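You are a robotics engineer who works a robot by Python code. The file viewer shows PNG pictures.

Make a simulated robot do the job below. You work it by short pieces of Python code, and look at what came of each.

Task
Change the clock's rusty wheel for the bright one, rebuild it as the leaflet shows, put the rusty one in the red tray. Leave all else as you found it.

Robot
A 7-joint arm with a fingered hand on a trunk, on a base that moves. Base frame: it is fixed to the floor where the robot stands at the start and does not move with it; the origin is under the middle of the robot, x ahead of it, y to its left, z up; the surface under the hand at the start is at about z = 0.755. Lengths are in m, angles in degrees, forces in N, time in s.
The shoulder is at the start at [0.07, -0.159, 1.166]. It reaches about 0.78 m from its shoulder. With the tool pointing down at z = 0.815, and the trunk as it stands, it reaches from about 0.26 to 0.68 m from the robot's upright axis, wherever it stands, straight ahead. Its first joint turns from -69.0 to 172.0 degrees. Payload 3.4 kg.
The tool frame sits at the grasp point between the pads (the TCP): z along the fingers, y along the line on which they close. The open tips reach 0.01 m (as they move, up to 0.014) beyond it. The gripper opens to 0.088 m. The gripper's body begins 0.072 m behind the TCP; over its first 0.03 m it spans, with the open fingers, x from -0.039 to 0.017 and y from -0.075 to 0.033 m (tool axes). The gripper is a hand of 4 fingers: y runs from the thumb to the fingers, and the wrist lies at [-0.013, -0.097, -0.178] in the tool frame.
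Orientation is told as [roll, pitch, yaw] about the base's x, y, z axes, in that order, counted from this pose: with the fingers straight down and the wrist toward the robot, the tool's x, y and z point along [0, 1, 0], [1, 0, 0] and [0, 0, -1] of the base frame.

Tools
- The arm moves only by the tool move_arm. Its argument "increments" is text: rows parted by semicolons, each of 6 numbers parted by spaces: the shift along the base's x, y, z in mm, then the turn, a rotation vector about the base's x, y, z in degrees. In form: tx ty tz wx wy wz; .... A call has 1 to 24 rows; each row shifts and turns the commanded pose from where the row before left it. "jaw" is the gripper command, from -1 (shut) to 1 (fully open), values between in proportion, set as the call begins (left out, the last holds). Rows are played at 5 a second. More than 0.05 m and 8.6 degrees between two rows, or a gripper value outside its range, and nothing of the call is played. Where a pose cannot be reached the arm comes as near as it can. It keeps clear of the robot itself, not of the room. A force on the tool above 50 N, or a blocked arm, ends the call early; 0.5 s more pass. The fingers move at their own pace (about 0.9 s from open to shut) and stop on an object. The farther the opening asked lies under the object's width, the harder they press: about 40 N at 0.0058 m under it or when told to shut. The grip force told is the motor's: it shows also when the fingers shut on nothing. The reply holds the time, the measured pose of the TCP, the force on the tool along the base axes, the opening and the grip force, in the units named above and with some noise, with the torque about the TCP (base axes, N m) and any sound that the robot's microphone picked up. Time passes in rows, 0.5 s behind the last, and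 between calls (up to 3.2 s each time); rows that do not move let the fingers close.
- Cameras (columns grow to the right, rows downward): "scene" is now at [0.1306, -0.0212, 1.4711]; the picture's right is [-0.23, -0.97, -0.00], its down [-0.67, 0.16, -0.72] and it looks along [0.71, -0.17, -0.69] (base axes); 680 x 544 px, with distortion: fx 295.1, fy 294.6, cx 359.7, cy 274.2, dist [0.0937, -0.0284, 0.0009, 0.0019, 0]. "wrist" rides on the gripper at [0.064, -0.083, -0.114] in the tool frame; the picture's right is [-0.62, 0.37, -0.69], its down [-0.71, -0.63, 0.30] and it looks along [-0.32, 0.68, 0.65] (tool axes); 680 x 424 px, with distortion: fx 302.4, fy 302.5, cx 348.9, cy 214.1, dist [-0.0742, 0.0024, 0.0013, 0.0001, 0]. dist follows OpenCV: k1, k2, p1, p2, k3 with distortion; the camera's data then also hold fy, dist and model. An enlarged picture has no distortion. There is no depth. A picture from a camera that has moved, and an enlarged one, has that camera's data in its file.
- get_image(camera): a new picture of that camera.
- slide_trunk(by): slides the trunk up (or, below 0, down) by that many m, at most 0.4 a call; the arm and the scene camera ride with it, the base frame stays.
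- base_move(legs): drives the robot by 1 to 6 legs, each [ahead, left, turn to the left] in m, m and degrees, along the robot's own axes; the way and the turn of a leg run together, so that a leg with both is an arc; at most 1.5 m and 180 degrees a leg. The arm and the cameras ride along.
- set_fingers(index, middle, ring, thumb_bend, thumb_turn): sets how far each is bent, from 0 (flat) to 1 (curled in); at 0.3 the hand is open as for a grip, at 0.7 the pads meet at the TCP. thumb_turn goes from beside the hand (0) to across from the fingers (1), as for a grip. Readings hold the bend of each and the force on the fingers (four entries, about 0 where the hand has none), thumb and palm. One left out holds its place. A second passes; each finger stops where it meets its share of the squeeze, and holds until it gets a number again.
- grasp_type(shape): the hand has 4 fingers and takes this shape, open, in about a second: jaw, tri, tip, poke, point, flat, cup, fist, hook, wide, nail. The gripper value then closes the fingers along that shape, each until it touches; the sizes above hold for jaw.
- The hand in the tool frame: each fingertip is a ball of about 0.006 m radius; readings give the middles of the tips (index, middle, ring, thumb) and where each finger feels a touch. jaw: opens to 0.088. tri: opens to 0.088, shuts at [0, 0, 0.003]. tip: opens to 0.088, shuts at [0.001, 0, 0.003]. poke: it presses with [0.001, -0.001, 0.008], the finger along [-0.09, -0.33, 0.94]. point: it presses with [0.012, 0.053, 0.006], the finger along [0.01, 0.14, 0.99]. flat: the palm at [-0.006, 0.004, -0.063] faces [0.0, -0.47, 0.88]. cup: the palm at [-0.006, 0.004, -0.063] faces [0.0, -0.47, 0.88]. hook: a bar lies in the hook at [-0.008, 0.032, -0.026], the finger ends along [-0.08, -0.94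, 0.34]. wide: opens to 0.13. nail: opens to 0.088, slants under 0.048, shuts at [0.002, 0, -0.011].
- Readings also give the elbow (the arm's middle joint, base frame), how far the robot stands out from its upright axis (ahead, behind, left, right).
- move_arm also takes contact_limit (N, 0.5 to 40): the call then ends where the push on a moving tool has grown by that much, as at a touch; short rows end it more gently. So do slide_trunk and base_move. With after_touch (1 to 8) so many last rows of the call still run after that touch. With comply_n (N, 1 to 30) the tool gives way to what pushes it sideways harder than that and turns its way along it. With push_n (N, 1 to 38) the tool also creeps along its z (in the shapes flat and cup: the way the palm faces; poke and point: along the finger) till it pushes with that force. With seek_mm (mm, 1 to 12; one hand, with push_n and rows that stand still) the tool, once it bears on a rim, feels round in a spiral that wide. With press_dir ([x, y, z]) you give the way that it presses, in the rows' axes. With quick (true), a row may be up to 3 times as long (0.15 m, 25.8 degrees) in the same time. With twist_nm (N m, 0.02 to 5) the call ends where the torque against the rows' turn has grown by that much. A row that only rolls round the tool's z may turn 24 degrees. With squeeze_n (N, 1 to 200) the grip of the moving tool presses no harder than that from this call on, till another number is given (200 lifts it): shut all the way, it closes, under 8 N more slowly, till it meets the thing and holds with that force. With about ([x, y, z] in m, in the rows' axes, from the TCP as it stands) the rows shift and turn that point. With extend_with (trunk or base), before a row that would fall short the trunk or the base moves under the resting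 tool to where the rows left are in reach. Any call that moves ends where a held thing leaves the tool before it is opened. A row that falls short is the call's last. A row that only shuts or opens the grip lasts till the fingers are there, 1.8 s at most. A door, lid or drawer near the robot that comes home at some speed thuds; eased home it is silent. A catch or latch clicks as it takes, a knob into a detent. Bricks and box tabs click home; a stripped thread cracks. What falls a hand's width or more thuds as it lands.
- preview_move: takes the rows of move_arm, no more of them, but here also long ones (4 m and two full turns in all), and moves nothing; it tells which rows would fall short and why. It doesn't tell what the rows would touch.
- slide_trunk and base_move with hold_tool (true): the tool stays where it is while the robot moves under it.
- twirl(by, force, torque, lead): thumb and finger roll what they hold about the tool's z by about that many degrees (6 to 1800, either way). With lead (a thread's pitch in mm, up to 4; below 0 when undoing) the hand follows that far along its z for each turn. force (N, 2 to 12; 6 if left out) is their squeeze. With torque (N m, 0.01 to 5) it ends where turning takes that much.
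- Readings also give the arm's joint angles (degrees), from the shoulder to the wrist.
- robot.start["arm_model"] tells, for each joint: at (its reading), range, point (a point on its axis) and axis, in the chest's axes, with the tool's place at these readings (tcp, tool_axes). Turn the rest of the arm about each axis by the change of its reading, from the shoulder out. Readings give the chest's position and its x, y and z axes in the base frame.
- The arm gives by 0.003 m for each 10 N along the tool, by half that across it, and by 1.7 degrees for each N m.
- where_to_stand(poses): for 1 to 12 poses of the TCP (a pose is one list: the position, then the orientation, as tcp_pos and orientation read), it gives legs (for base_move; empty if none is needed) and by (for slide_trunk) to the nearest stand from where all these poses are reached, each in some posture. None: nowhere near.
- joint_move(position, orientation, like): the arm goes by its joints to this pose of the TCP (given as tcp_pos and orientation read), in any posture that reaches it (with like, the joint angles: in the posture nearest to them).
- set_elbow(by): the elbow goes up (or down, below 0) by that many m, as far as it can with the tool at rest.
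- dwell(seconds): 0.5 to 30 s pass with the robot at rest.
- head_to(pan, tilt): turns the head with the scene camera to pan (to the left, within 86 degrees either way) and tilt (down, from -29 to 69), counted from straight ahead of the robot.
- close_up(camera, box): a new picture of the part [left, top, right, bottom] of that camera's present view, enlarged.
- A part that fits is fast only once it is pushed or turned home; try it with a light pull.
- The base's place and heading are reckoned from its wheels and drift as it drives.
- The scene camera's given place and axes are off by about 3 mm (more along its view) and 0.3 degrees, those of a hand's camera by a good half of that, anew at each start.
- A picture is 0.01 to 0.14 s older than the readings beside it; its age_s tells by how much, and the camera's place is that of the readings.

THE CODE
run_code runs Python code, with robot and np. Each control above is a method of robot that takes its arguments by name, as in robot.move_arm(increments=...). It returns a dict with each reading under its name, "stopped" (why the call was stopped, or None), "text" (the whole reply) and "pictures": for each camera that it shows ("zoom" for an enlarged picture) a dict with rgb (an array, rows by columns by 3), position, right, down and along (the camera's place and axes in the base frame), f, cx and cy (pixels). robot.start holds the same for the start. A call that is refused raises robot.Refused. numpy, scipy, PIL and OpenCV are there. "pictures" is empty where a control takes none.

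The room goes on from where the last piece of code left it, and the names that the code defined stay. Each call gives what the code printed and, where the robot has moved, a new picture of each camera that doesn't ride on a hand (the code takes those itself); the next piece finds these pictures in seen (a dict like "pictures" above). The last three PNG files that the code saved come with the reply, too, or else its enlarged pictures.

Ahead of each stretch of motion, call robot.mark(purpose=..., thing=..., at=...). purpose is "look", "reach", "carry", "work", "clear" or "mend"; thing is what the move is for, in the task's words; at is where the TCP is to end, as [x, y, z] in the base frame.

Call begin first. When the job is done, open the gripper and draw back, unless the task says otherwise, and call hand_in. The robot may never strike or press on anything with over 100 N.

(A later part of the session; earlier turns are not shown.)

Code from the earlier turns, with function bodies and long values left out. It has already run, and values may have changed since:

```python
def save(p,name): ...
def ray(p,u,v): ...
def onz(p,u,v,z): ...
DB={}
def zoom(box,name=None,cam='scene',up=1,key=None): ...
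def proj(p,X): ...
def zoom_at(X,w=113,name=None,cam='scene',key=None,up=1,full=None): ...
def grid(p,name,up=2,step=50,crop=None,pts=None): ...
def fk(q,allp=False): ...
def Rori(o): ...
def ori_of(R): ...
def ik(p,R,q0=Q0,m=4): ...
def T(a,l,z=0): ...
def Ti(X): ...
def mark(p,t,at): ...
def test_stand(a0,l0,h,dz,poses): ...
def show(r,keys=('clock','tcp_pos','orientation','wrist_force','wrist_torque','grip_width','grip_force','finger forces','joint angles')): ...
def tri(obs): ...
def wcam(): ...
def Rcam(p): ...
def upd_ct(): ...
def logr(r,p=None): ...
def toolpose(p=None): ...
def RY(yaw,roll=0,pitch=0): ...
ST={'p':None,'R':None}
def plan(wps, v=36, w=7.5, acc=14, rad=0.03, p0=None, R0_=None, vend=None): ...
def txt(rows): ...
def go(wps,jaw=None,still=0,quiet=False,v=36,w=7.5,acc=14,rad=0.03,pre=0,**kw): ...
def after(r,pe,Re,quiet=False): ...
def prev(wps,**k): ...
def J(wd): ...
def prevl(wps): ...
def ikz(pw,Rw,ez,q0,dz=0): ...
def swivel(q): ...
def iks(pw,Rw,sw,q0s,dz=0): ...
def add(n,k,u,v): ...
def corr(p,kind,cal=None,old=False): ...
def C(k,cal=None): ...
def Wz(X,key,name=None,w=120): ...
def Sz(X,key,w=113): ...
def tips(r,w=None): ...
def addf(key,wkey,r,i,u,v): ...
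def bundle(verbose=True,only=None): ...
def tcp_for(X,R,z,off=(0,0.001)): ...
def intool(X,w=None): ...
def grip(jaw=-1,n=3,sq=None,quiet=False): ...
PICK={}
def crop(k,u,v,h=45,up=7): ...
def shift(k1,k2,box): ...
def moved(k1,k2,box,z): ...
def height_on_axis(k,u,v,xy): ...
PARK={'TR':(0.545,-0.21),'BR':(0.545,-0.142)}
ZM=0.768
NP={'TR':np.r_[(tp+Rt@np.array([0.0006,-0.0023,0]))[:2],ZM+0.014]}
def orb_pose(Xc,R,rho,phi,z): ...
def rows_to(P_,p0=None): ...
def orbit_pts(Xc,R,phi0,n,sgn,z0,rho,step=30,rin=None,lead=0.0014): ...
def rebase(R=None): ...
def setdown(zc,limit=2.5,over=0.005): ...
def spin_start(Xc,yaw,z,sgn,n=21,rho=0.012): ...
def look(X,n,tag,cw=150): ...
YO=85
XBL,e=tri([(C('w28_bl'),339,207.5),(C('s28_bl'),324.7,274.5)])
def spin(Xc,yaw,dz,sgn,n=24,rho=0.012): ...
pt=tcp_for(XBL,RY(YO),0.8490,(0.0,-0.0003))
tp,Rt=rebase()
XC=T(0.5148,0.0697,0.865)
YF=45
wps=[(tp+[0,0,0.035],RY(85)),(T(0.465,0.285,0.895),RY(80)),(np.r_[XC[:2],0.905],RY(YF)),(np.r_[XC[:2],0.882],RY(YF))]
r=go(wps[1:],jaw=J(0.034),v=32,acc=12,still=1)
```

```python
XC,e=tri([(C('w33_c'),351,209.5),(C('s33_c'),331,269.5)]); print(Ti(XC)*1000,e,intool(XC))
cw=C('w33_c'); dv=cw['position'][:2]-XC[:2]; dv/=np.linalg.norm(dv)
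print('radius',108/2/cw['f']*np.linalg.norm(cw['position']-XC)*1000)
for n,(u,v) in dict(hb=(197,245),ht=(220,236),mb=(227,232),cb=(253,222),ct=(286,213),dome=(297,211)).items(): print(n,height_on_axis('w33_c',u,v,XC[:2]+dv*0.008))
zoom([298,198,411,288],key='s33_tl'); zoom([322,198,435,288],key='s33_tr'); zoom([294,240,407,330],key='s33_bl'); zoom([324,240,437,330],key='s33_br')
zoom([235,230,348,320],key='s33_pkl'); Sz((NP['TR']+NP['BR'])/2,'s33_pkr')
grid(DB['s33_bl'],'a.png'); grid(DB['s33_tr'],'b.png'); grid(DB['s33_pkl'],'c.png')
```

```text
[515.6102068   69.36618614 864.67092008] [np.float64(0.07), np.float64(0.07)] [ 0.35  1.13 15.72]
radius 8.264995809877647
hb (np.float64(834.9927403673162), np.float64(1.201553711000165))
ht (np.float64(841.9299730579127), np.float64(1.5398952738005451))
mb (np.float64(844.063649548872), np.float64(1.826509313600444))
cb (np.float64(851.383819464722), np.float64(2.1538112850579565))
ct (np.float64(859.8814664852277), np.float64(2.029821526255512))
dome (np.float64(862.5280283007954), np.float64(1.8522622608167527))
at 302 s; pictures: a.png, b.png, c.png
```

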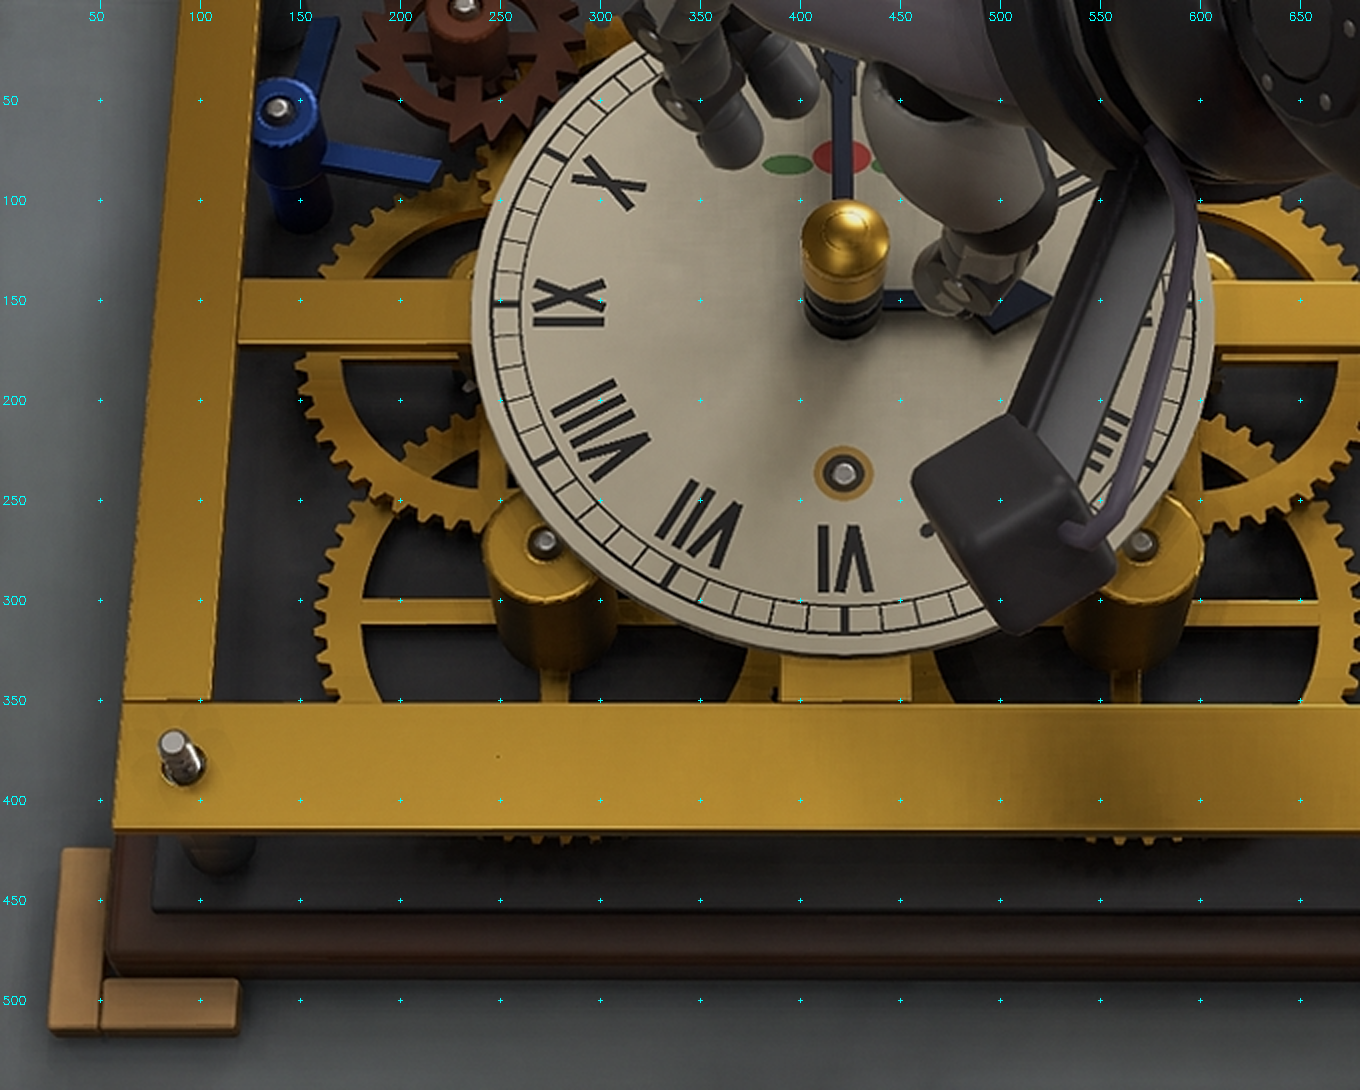

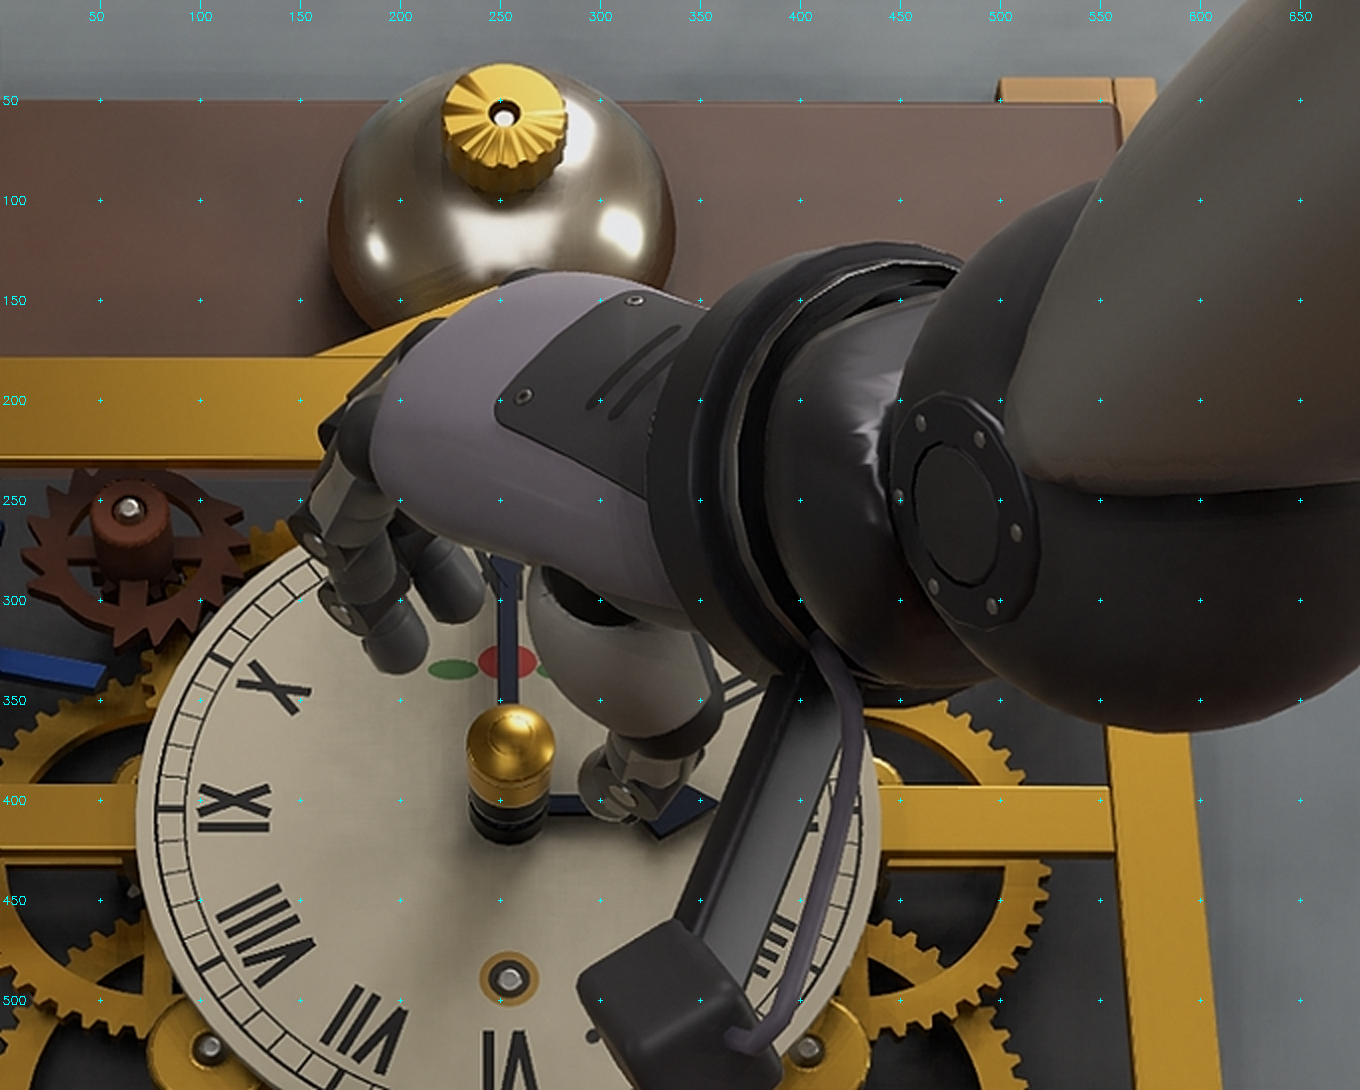

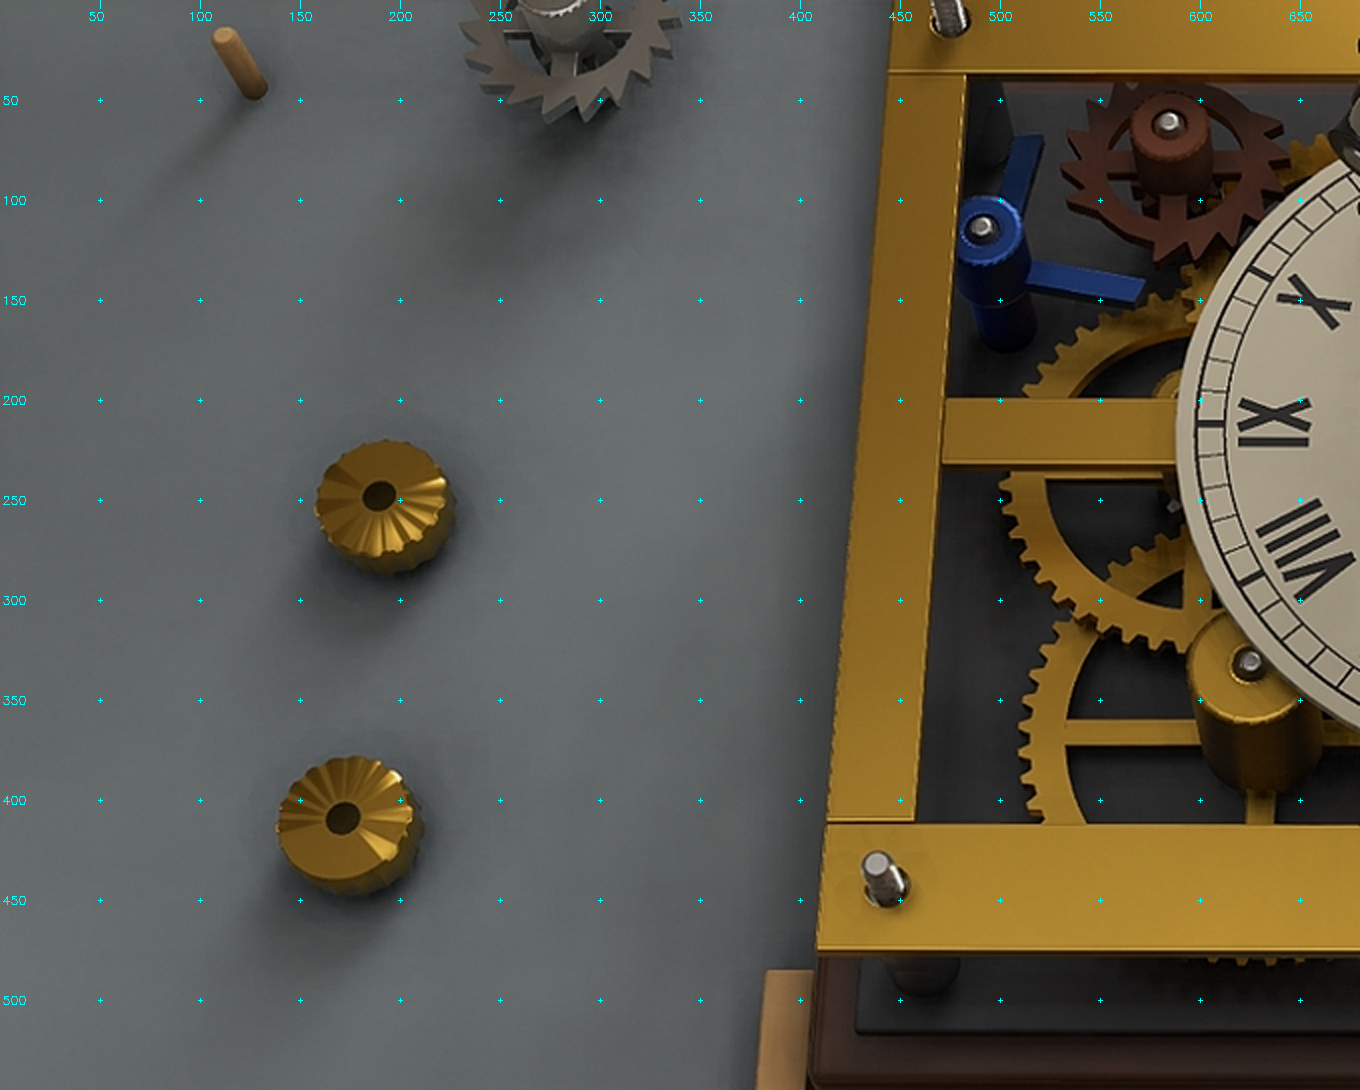

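```python
XC=onz(C('w33_c'),351,209.5,0.867); print(Ti(XC)*1000, Ti(onz(C('s33_c'),331,269.5,0.867))*1000)
XC=(XC+onz(C('s33_c'),331,269.5,0.867))/2
tp,Rt=rebase(RY(YF))
r=go([(tcp_for(XC,RY(YF),0.8592,(0,0.0003)),None)],v=8,acc=6); print(intool(XC))
r=grip(-1,2,14); print(intool(XC))
look(XC,34,'c',cw=180)
```

```text
[513.72400579  69.04298591 867.        ] [514.38908486  69.47686557 867.        ]
table pose [513.7  69.2 858.7] err [-0.1  0.2 -0.5] rot err [ 0.14 -0.09  0.12]
clock: 302.8 | wrist_force: [0.5, 1.5, -0.2] | wrist_torque: [0.04, -0.01, 0.0] | grip_width: 0.0341 | grip_force: 0.1 | finger forces: [0.0, 0.0, 0.0, 0.1, 0.0, 0.1] | joint angles: [127.3, 5.4, 16.6, 125.9, -18.5, 26.4, -24.5] | stopped: None
   > joints allow a turn about the tool's z of: [40.0, -200.0]
[-0.18  0.29 -8.25]
table pose [513.   69.9 859.1] err [-0.8  0.8 -0.1] rot err [ 0.2  -0.11  0.11]
clock: 305.0 | wrist_force: [-1.2, -1.8, 0.2] | wrist_torque: [0.0, 0.0, 0.04] | grip_width: 0.0071 | grip_force: 13.8 | finger forces: [6.5, 4.5, 0.0, 0.1, 12.6, 0.1] | joint angles: [127.2, 5.4, 16.5, 125.9, -18.6, 26.5, -24.5] | stopped: None
   > mean force: [-0.24, -0.65, 0.02]
   > touch: [[0.0059, 0.0066, 0.0029], [-0.0049, 0.0041, 0.002], -, [0.0005, -0.0073, 0.0023]]
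   > joints allow a turn about the tool's z of: [40.0, -200.0]
   tips [[0.0068, 0.0088, 0.0027], [-0.0077, 0.0058, 0.0022], [-0.0209, -0.0062, -0.0515], [-0.0012, -0.0116, 0.0027]]
[-1.14  0.32 -7.92]
at 305 s; pictures: scene, a.png, b.png
```

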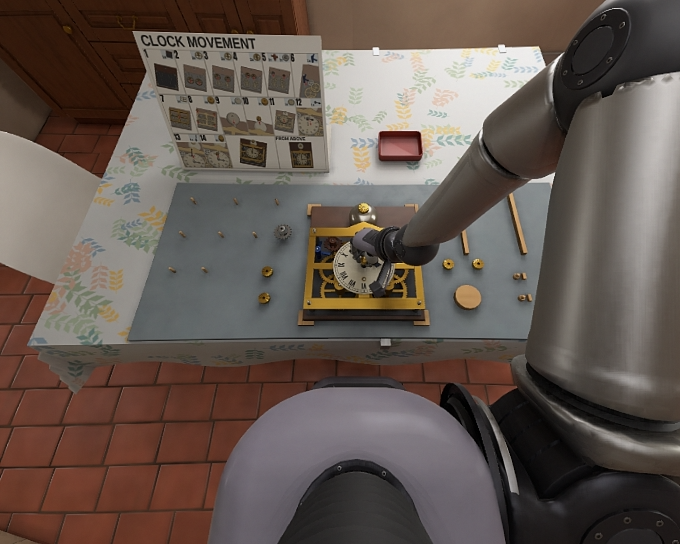

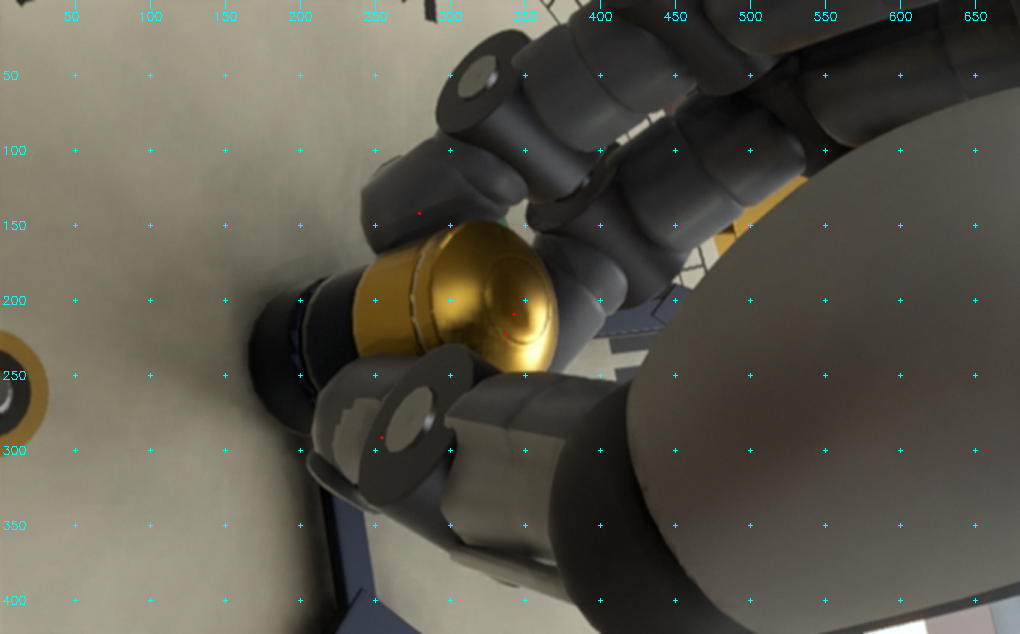

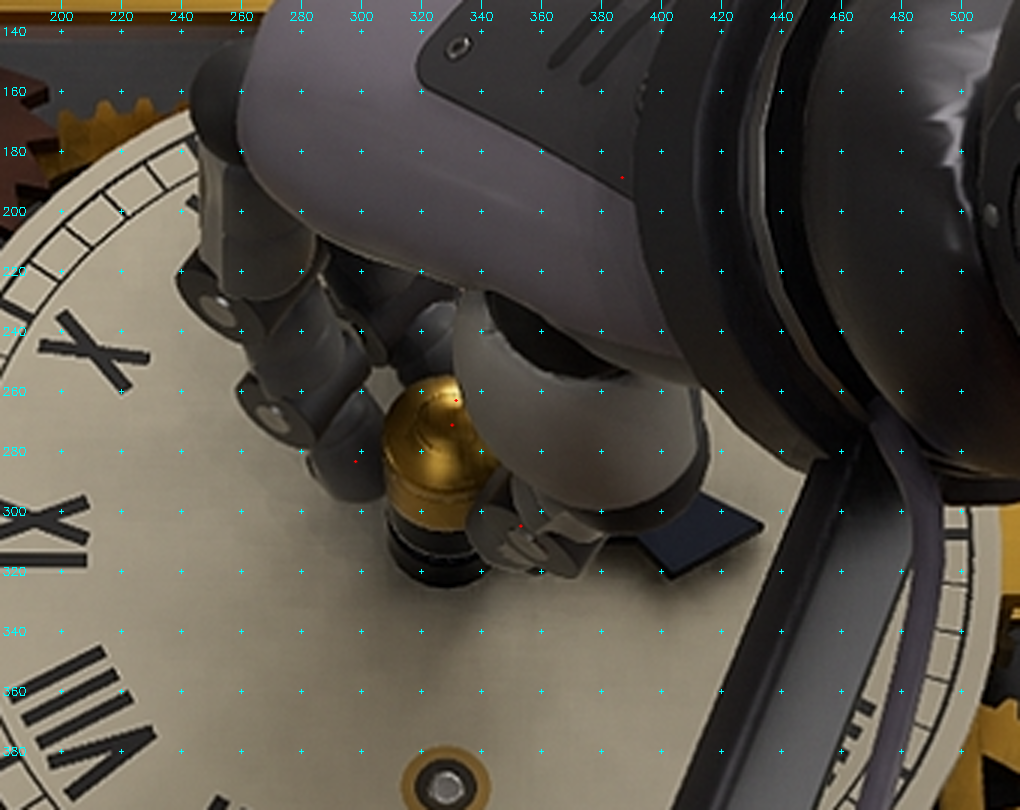

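```python
PICK['F']=dict(cmd=ST['p'].copy(),pose=toolpose())
mark('carry','clock frame with dial',T(0.68,-0.263,0.806))
r=go([(ST['p']+[0,0,0.008],None)],v=2,acc=2,still=3,contact_limit=11); print(r['fingertips'])
tp,Rt=toolpose(); look(tp+[0,0,0.008],35,'c',cw=180)
zoom([294,240,407,330],key='s35_bl'); grid(DB['s35_bl'],'c.png')
```

```text
table pose [512.9  70.7 867. ] err [-1.   1.6 -0.2] rot err [ 0.2  -0.16  0.16]
clock: 307.0 | wrist_force: [-0.3, -0.9, -0.5] | wrist_torque: [-0.02, -0.01, -0.01] | grip_width: 0.0068 | grip_force: 13.9 | finger forces: [7.6, 5.1, 0.0, 0.1, 12.0, 0.0] | joint angles: [129.0, 5.7, 16.8, 126.6, -18.4, 25.4, -24.3] | stopped: None
   > mean force: [-0.12, 0.09, -0.03]
   > touch: [[0.0069, 0.0062, 0.0031], [-0.0059, 0.0025, 0.002], -, [0.0016, -0.0068, 0.0016]]
   > joints allow a turn about the tool's z of: [40.0, -200.0]
   > heard: pop
[[0.0083, 0.0085, 0.0028], [-0.0084, 0.0064, 0.0036], [-0.0207, -0.0038, -0.0549], [0.0012, -0.0101, 0.0023]]
at 307 s; pictures: scene, a.png, b.png, c.png
```

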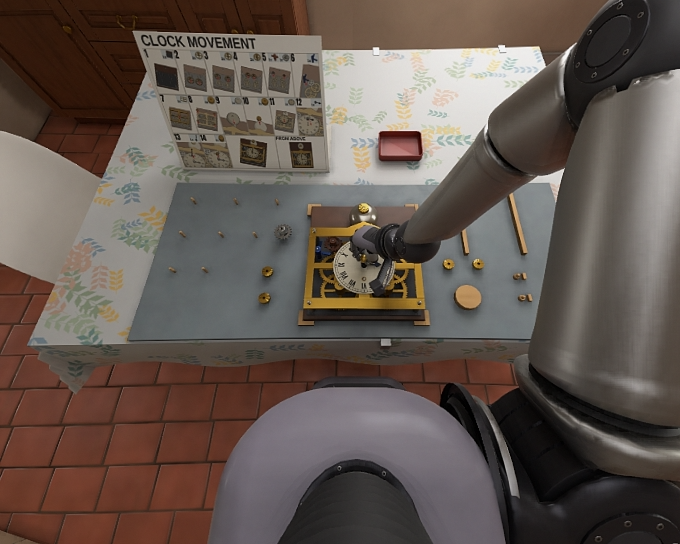

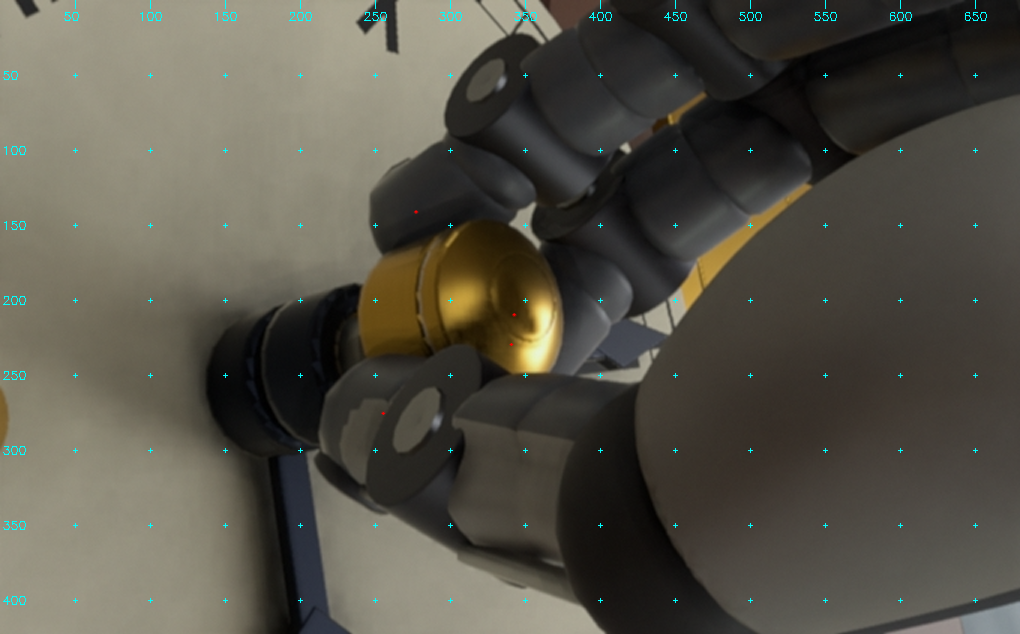

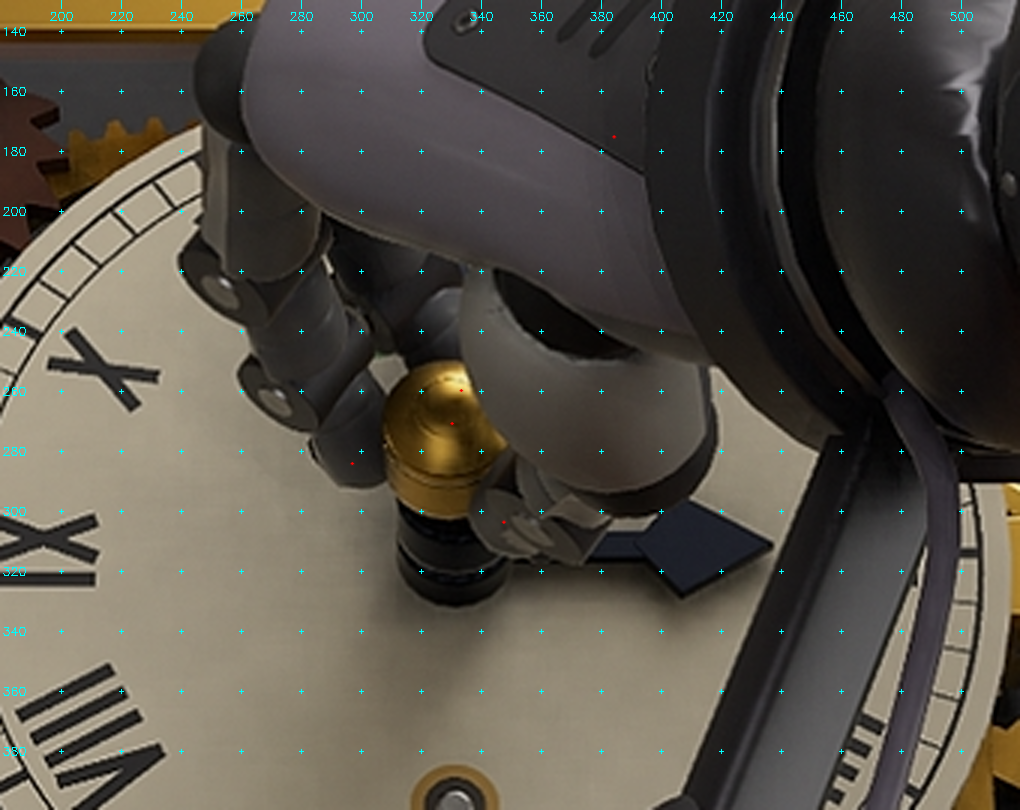

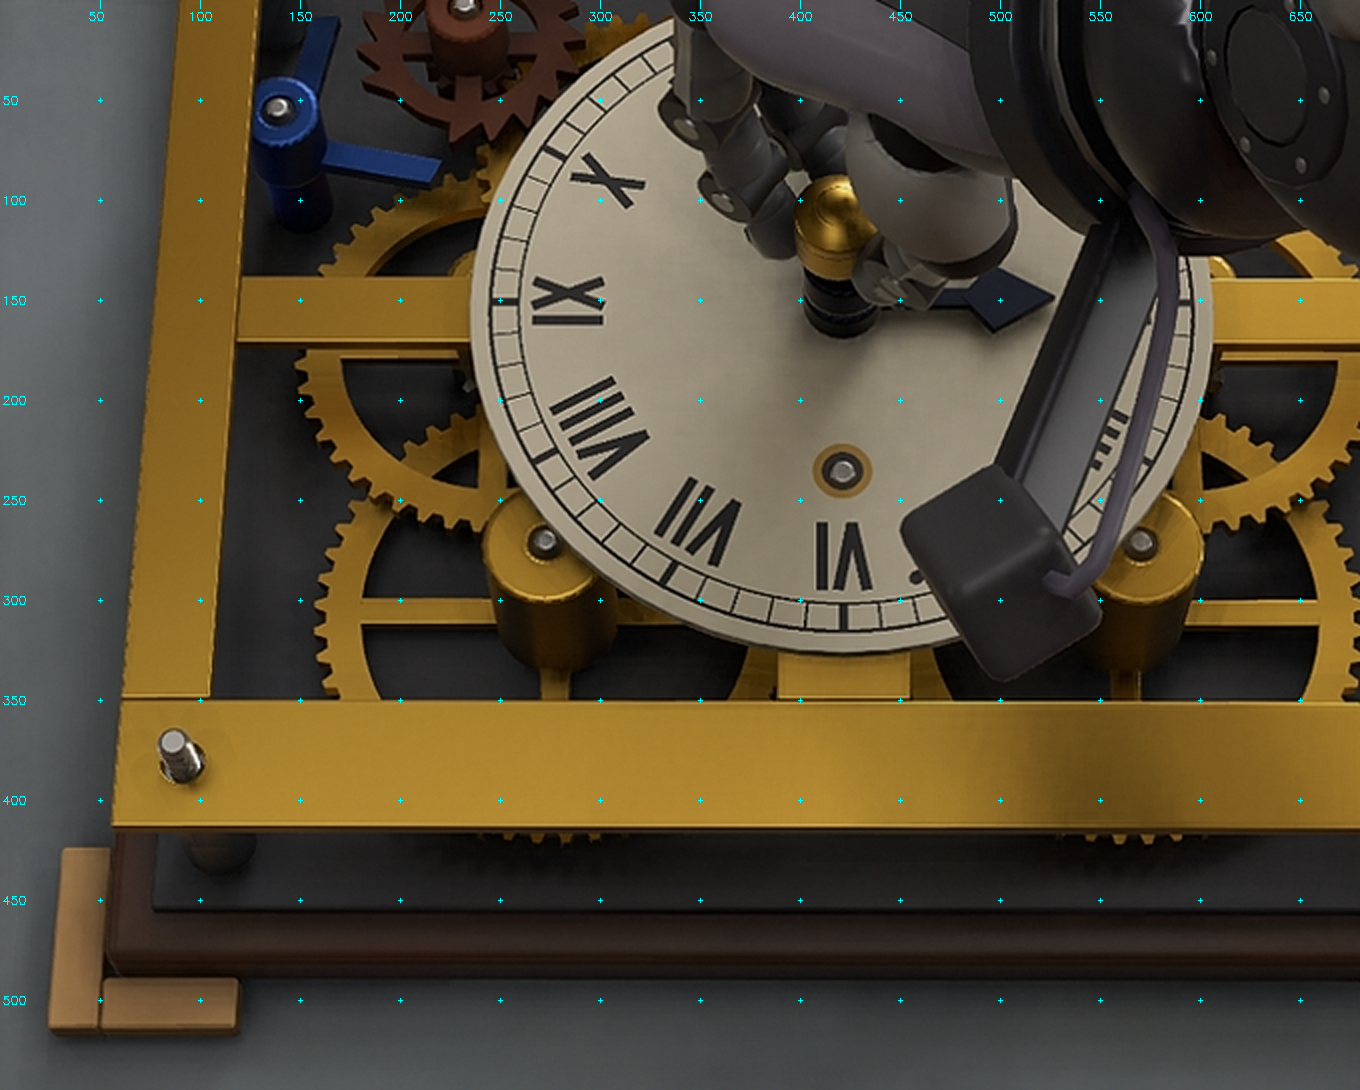

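```python
PARK['cap']=(0.415,-0.25)
mark('carry','cap',T(*PARK['cap'],0.776))
wps=[(ST['p']+[0,0,0.022],None),(T(0.45,-0.12,0.885),RY(50)),(T(0.417,-0.247,0.845),RY(50)),(T(*PARK['cap'],0.786),RY(50))]
prev(wps,v=32,acc=10)
r=go(wps,v=32,acc=10,squeeze_n=7); print(r['fingertips'],r['elbow'])
tp,Rt=toolpose(); DB['w36']=ST['w']; Wz(tp,'w36_n',w=150); grid(DB['w36_n'],'a.png',up=1.5)
Sz(XC,'s36_c'); grid(DB['s36_c'],'b.png',up=5,step=10,crop=(240,170,470,370))
Sz(T(0.49,-0.30,0.78),'s36_h'); grid(DB['s36_h'],'c.png')
```

```text
16 every row is in reach
fingertips at the last pose, as now bent (base frame): [[0.364, -0.311, 0.782], [0.371, -0.325, 0.782], [0.372, -0.341, 0.84], [0.354, -0.329, 0.783]]
table pose [ 416.6 -248.2  785.9] err [ 1.6  1.8 -0.1] rot err [0.09 0.04 0.23]
clock: 311.6 | wrist_force: [0.0, 0.1, -0.7] | wrist_torque: [0.01, 0.02, 0.04] | grip_width: 0.0064 | grip_force: 7.3 | finger forces: [5.1, 2.0, 0.1, 0.1, 6.4, 0.1] | joint angles: [153.1, 70.7, -34.7, 109.8, 19.0, -19.3, -137.5] | stopped: None
   > touch: [[0.006, 0.0069, 0.0029], [-0.0046, 0.0033, 0.003], -, [0.0007, -0.0073, 0.0026]]
   > joints allow a turn about the tool's z of: [10.0, -170.0]
[[0.007, 0.0089, 0.0023], [-0.0071, 0.0074, 0.003], [-0.0212, -0.0029, -0.056], [-0.0001, -0.0114, 0.0027]] [0.169, -0.3801, 1.2294]
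at 312 s; pictures: scene, a.png, b.png, c.png
```

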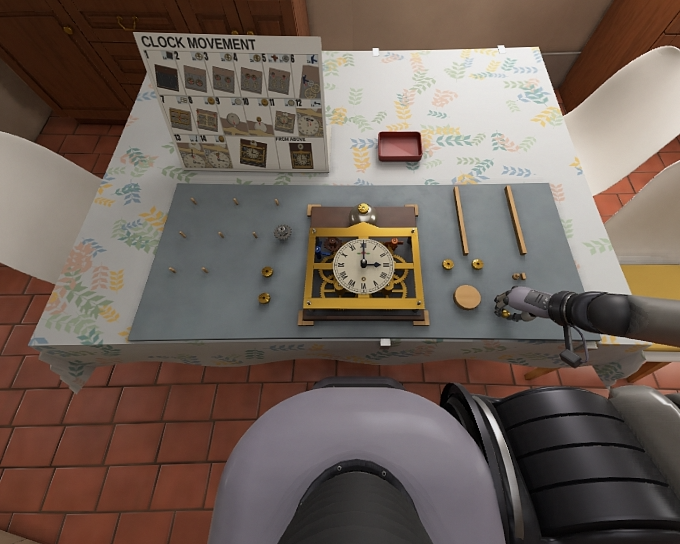

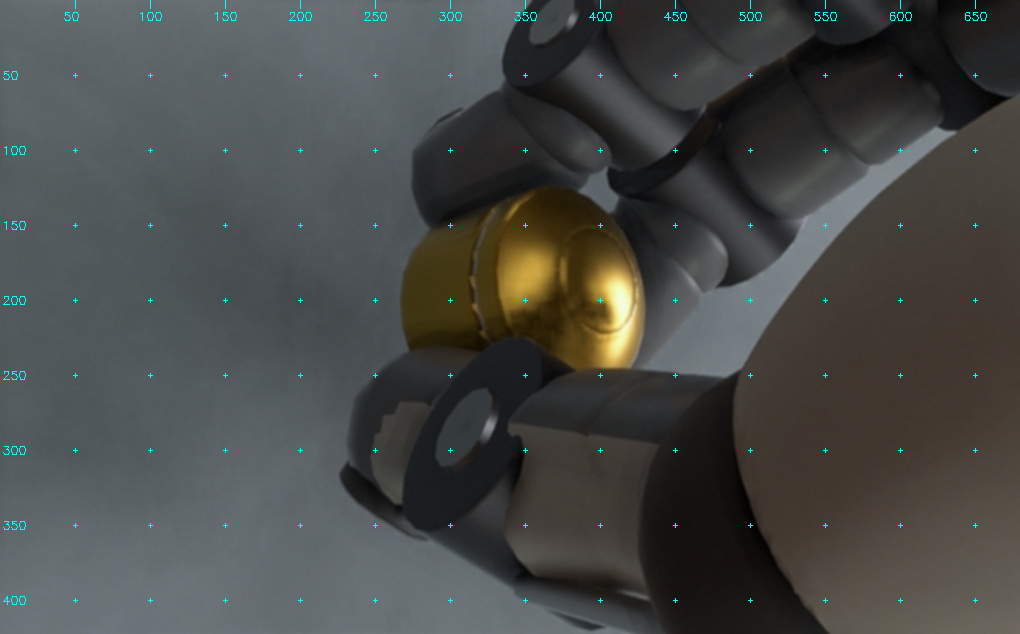

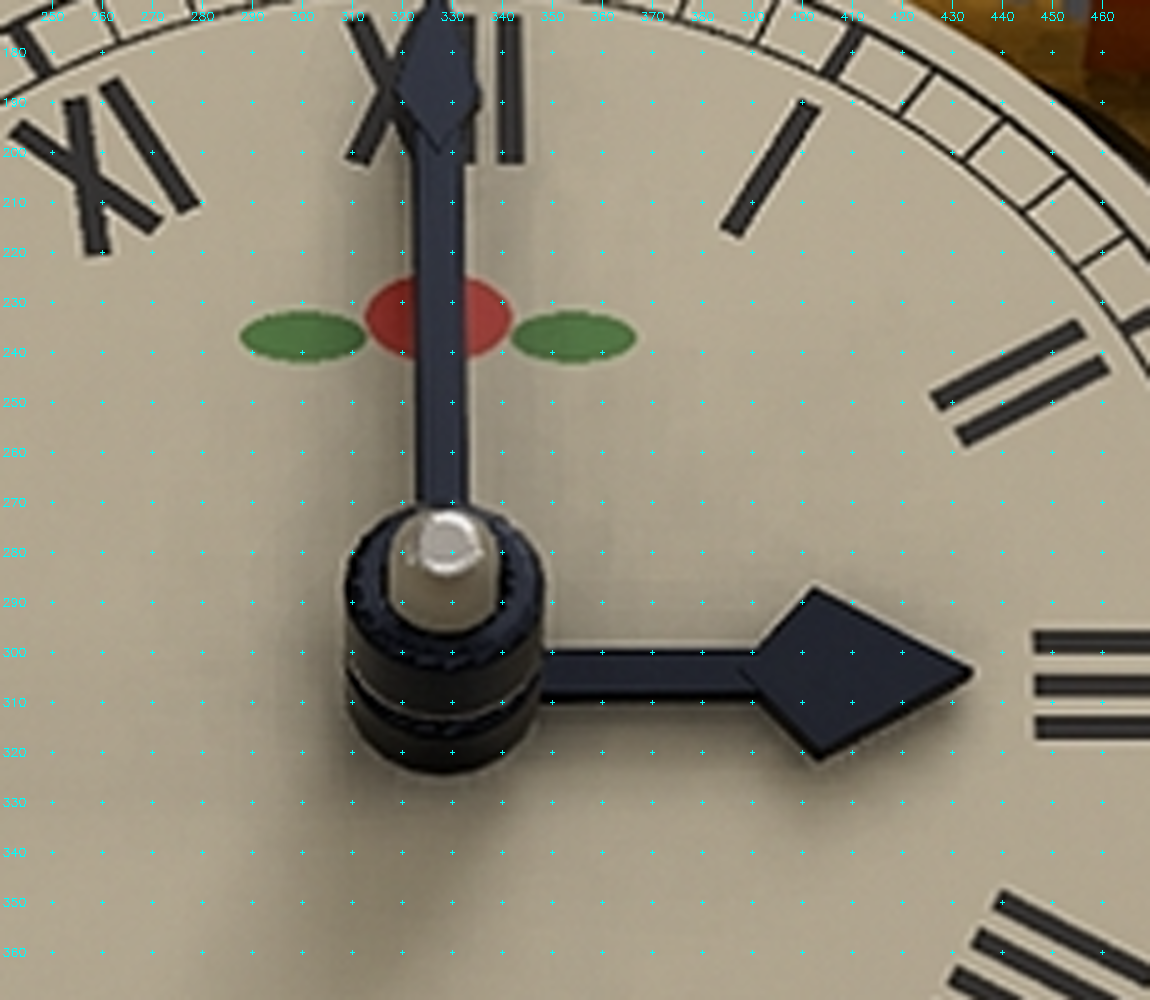

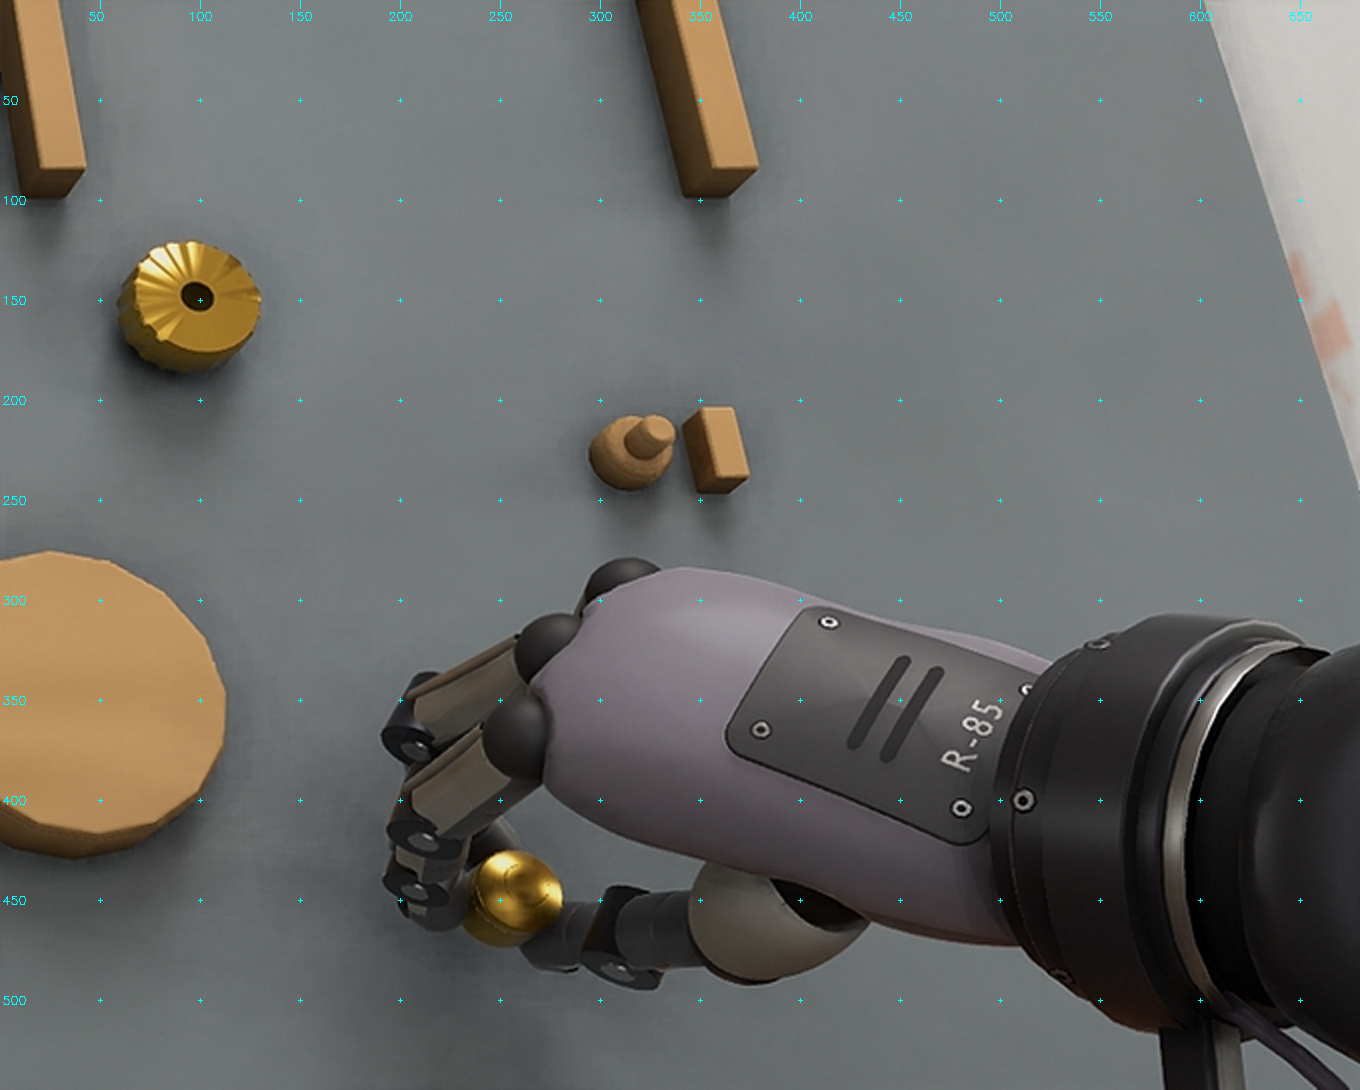

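```python
r=setdown(0.774,limit=4)
r=grip(J(0.030),1)
tp,Rt=toolpose(); DB['w37']=ST['w']; Wz(tp,'w37_n',w=150); grid(DB['w37_n'],'a.png',up=1.5)
Sz(tp,'s37_n'); grid(DB['s37_n'],'b.png',up=4,step=10,crop=(240,190,470,370))
```

```text
table pose [ 415.3 -248.6  776.9] err [0.3 1.4 7.9] rot err [0.04 0.23 0.4 ]
clock: 313.2 | wrist_force: [-0.2, 0.1, 0.0] | wrist_torque: [0.02, -0.02, -0.04] | grip_width: 0.0064 | grip_force: 7.7 | finger forces: [5.3, 2.0, 0.0, 0.1, 6.7, 0.0] | joint angles: [150.7, 72.3, -32.5, 108.6, 17.5, -19.0, -136.8] | stopped: stopped in row 5: the force on the tool changed by as much as was asked; the commanded pose now lies on the row's line, as far along as the tool got
   > touch: [[0.006, 0.0058, 0.0032], [-0.0037, 0.0041, 0.0031], -, [0.001, -0.0068, 0.0029]]
   > joints allow a turn about the tool's z of: [10.0, -170.0]
   > stopped in row 5: the force on the tool changed by as much as was asked; the commanded pose now lies on the row's line, as far along as the tool got
table pose [ 415.5 -248.2  776.9] err [0.3 0.4 0. ] rot err [ 0.01 -0.07 -0.  ]
clock: 314.9 | wrist_force: [0.7, 0.2, 0.6] | wrist_torque: [-0.02, 0.07, 0.01] | grip_width: 0.0293 | grip_force: 0.0 | finger forces: [0.1, 0.0, 0.1, 0.0, 1.1, 0.1] | joint angles: [150.6, 72.4, -32.4, 108.5, 17.5, -19.0, -136.8] | stopped: None
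   > mean force: [0.08, 0.09, 0.74]
   > touch: [-, -, -, [0.0025, -0.0258, 0.0093]]
   > joints allow a turn about the tool's z of: [10.0, -170.0]
   tips [[0.0082, 0.0211, 0.0049], [-0.0066, 0.0206, 0.0028], [-0.0205, -0.006, -0.0467], [-0.0005, -0.0218, 0.0032]]
at 315 s; pictures: scene, a.png, b.png
```

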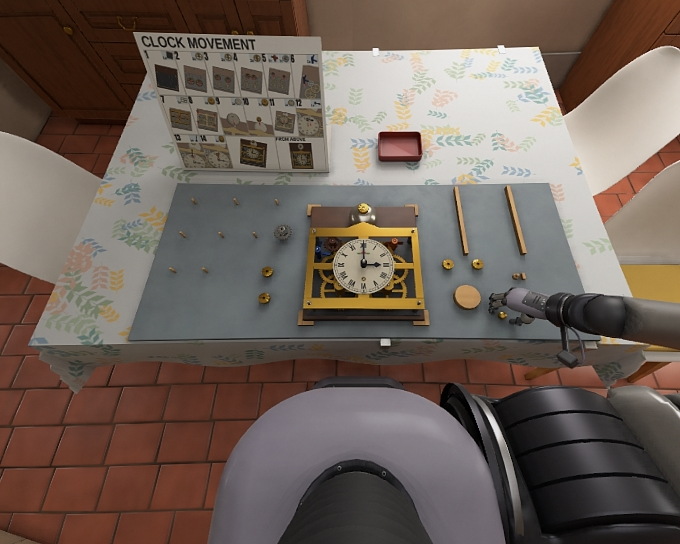

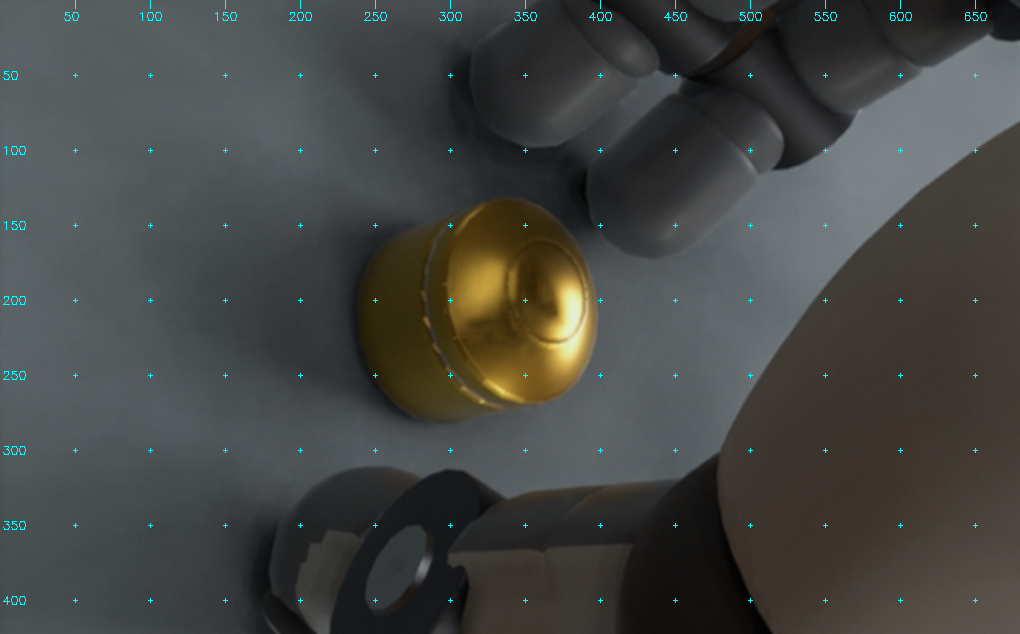

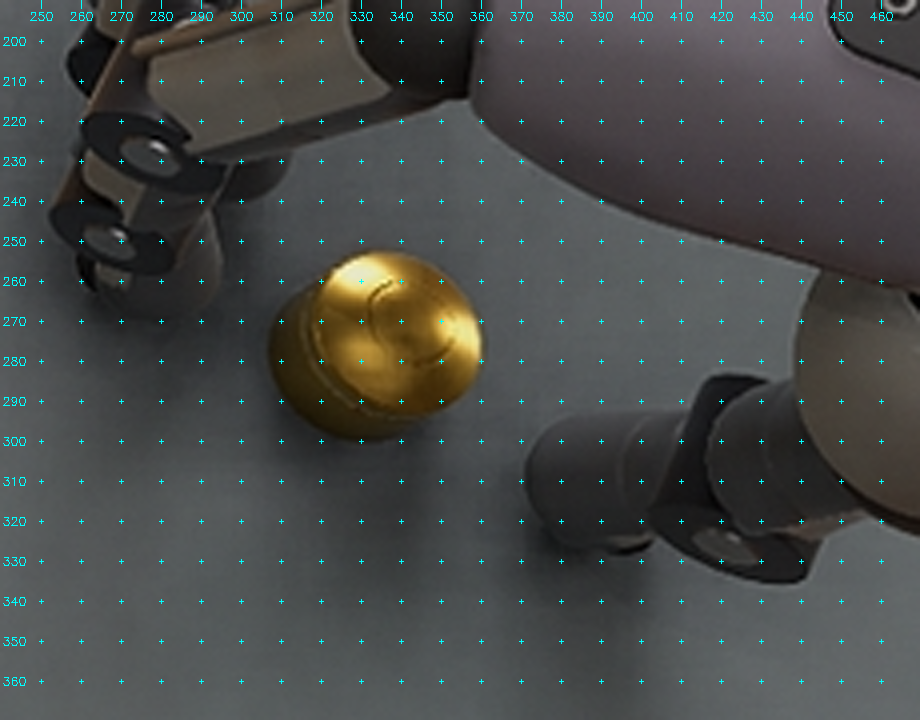

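```python
NP['cap'],e=tri([(C('w37_n'),364.5,193.5),(C('s37_n'),343,270)]); print(Ti(NP['cap'])*1000,e,intool(NP['cap']))
print('hp1 top',[(Ti(onz(C('s36_h'),328,215.5,z))*1000).round(1) for z in (0.78,0.785,0.79)],'collar',Ti(onz(C('s36_h'),317,223.5,0.776))*1000, 'foot',Ti(onz(C('s36_h'),312,229,0.768))*1000)
XP=onz(C('s36_c'),329,277.7,0.8615); print('post',Ti(XP)*1000)
tp,Rt=rebase()
YM=88
wps=[(tp+[0,0,0.05],RY(52)),(T(0.46,-0.13,0.89),RY(68)),(np.r_[XP[:2],0.895],RY(YM)),(np.r_[XP[:2],0.876],RY(YM))]
prev(wps,v=34,acc=12)
print(prevl(wps+[(np.r_[XP[:2],0.854],None),(np.r_[XP[:2],0.89],None),(T(0.52,-0.12,0.89),RY(45)),(T(0.517,-0.30,0.85),RY(0)),(T(0.517,-0.30,0.783),RY(0))]))
mark('reach','minute hand',np.r_[XP[:2],0.854])
r=go(wps,v=34,acc=12,still=1); print(r['fingertips'],r['elbow'])
look(XP,38,'c',cw=150)
grid(DB['w38_c'],'a.png',up=2,pts=proj(C('w38_c'),np.vstack([tips(r),XP])))
Sz(T(0.49,-0.30,0.78),'s38_h'); grid(DB['s38_h'],'c.png')
```

```text
[ 415.01499677 -247.37838795  781.26129043] [np.float64(0.23), np.float64(0.23)] [ 0.93  0.3  -4.35]
hp1 top [array([ 514.6, -300.5,  780. ]), array([ 512.4, -297.7,  785. ]), array([ 510.2, -294.8,  790. ])] collar [ 512.86538834 -297.62802258  776.        ] foot [ 513.9187818 -299.5908284  768.       ]
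post [514.25747442  69.69672715 861.5       ]
15 every row is in reach
fingertips at the last pose, as now bent (base frame): [[0.515, -0.006, 0.871], [0.53, -0.01, 0.872], [0.537, -0.039, 0.922], [0.513, -0.05, 0.872]]
every row is in reach
table pose [513.6  69.1 875.1] err [-0.7 -0.6 -0.9] rot err [ 0.27 -0.21 -0.45]
clock: 318.8 | wrist_force: [1.5, -0.7, 0.9] | wrist_torque: [-0.01, 0.0, 0.01] | grip_width: 0.0293 | grip_force: 0.1 | finger forces: [0.1, 0.0, 0.0, 0.0, 0.0, 0.0] | joint angles: [123.2, 20.0, 22.8, 112.9, 28.2, -15.7, -118.3] | stopped: None
   > joints allow a turn about the tool's z of: [360.0, -160.0]
[[0.0082, 0.0211, 0.0049], [-0.0066, 0.0206, 0.0028], [-0.0205, -0.006, -0.0467], [-0.0005, -0.0218, 0.0032]] [0.3816, -0.2352, 1.2941]
at 319 s; pictures: scene, b.png, a.png, c.png
```

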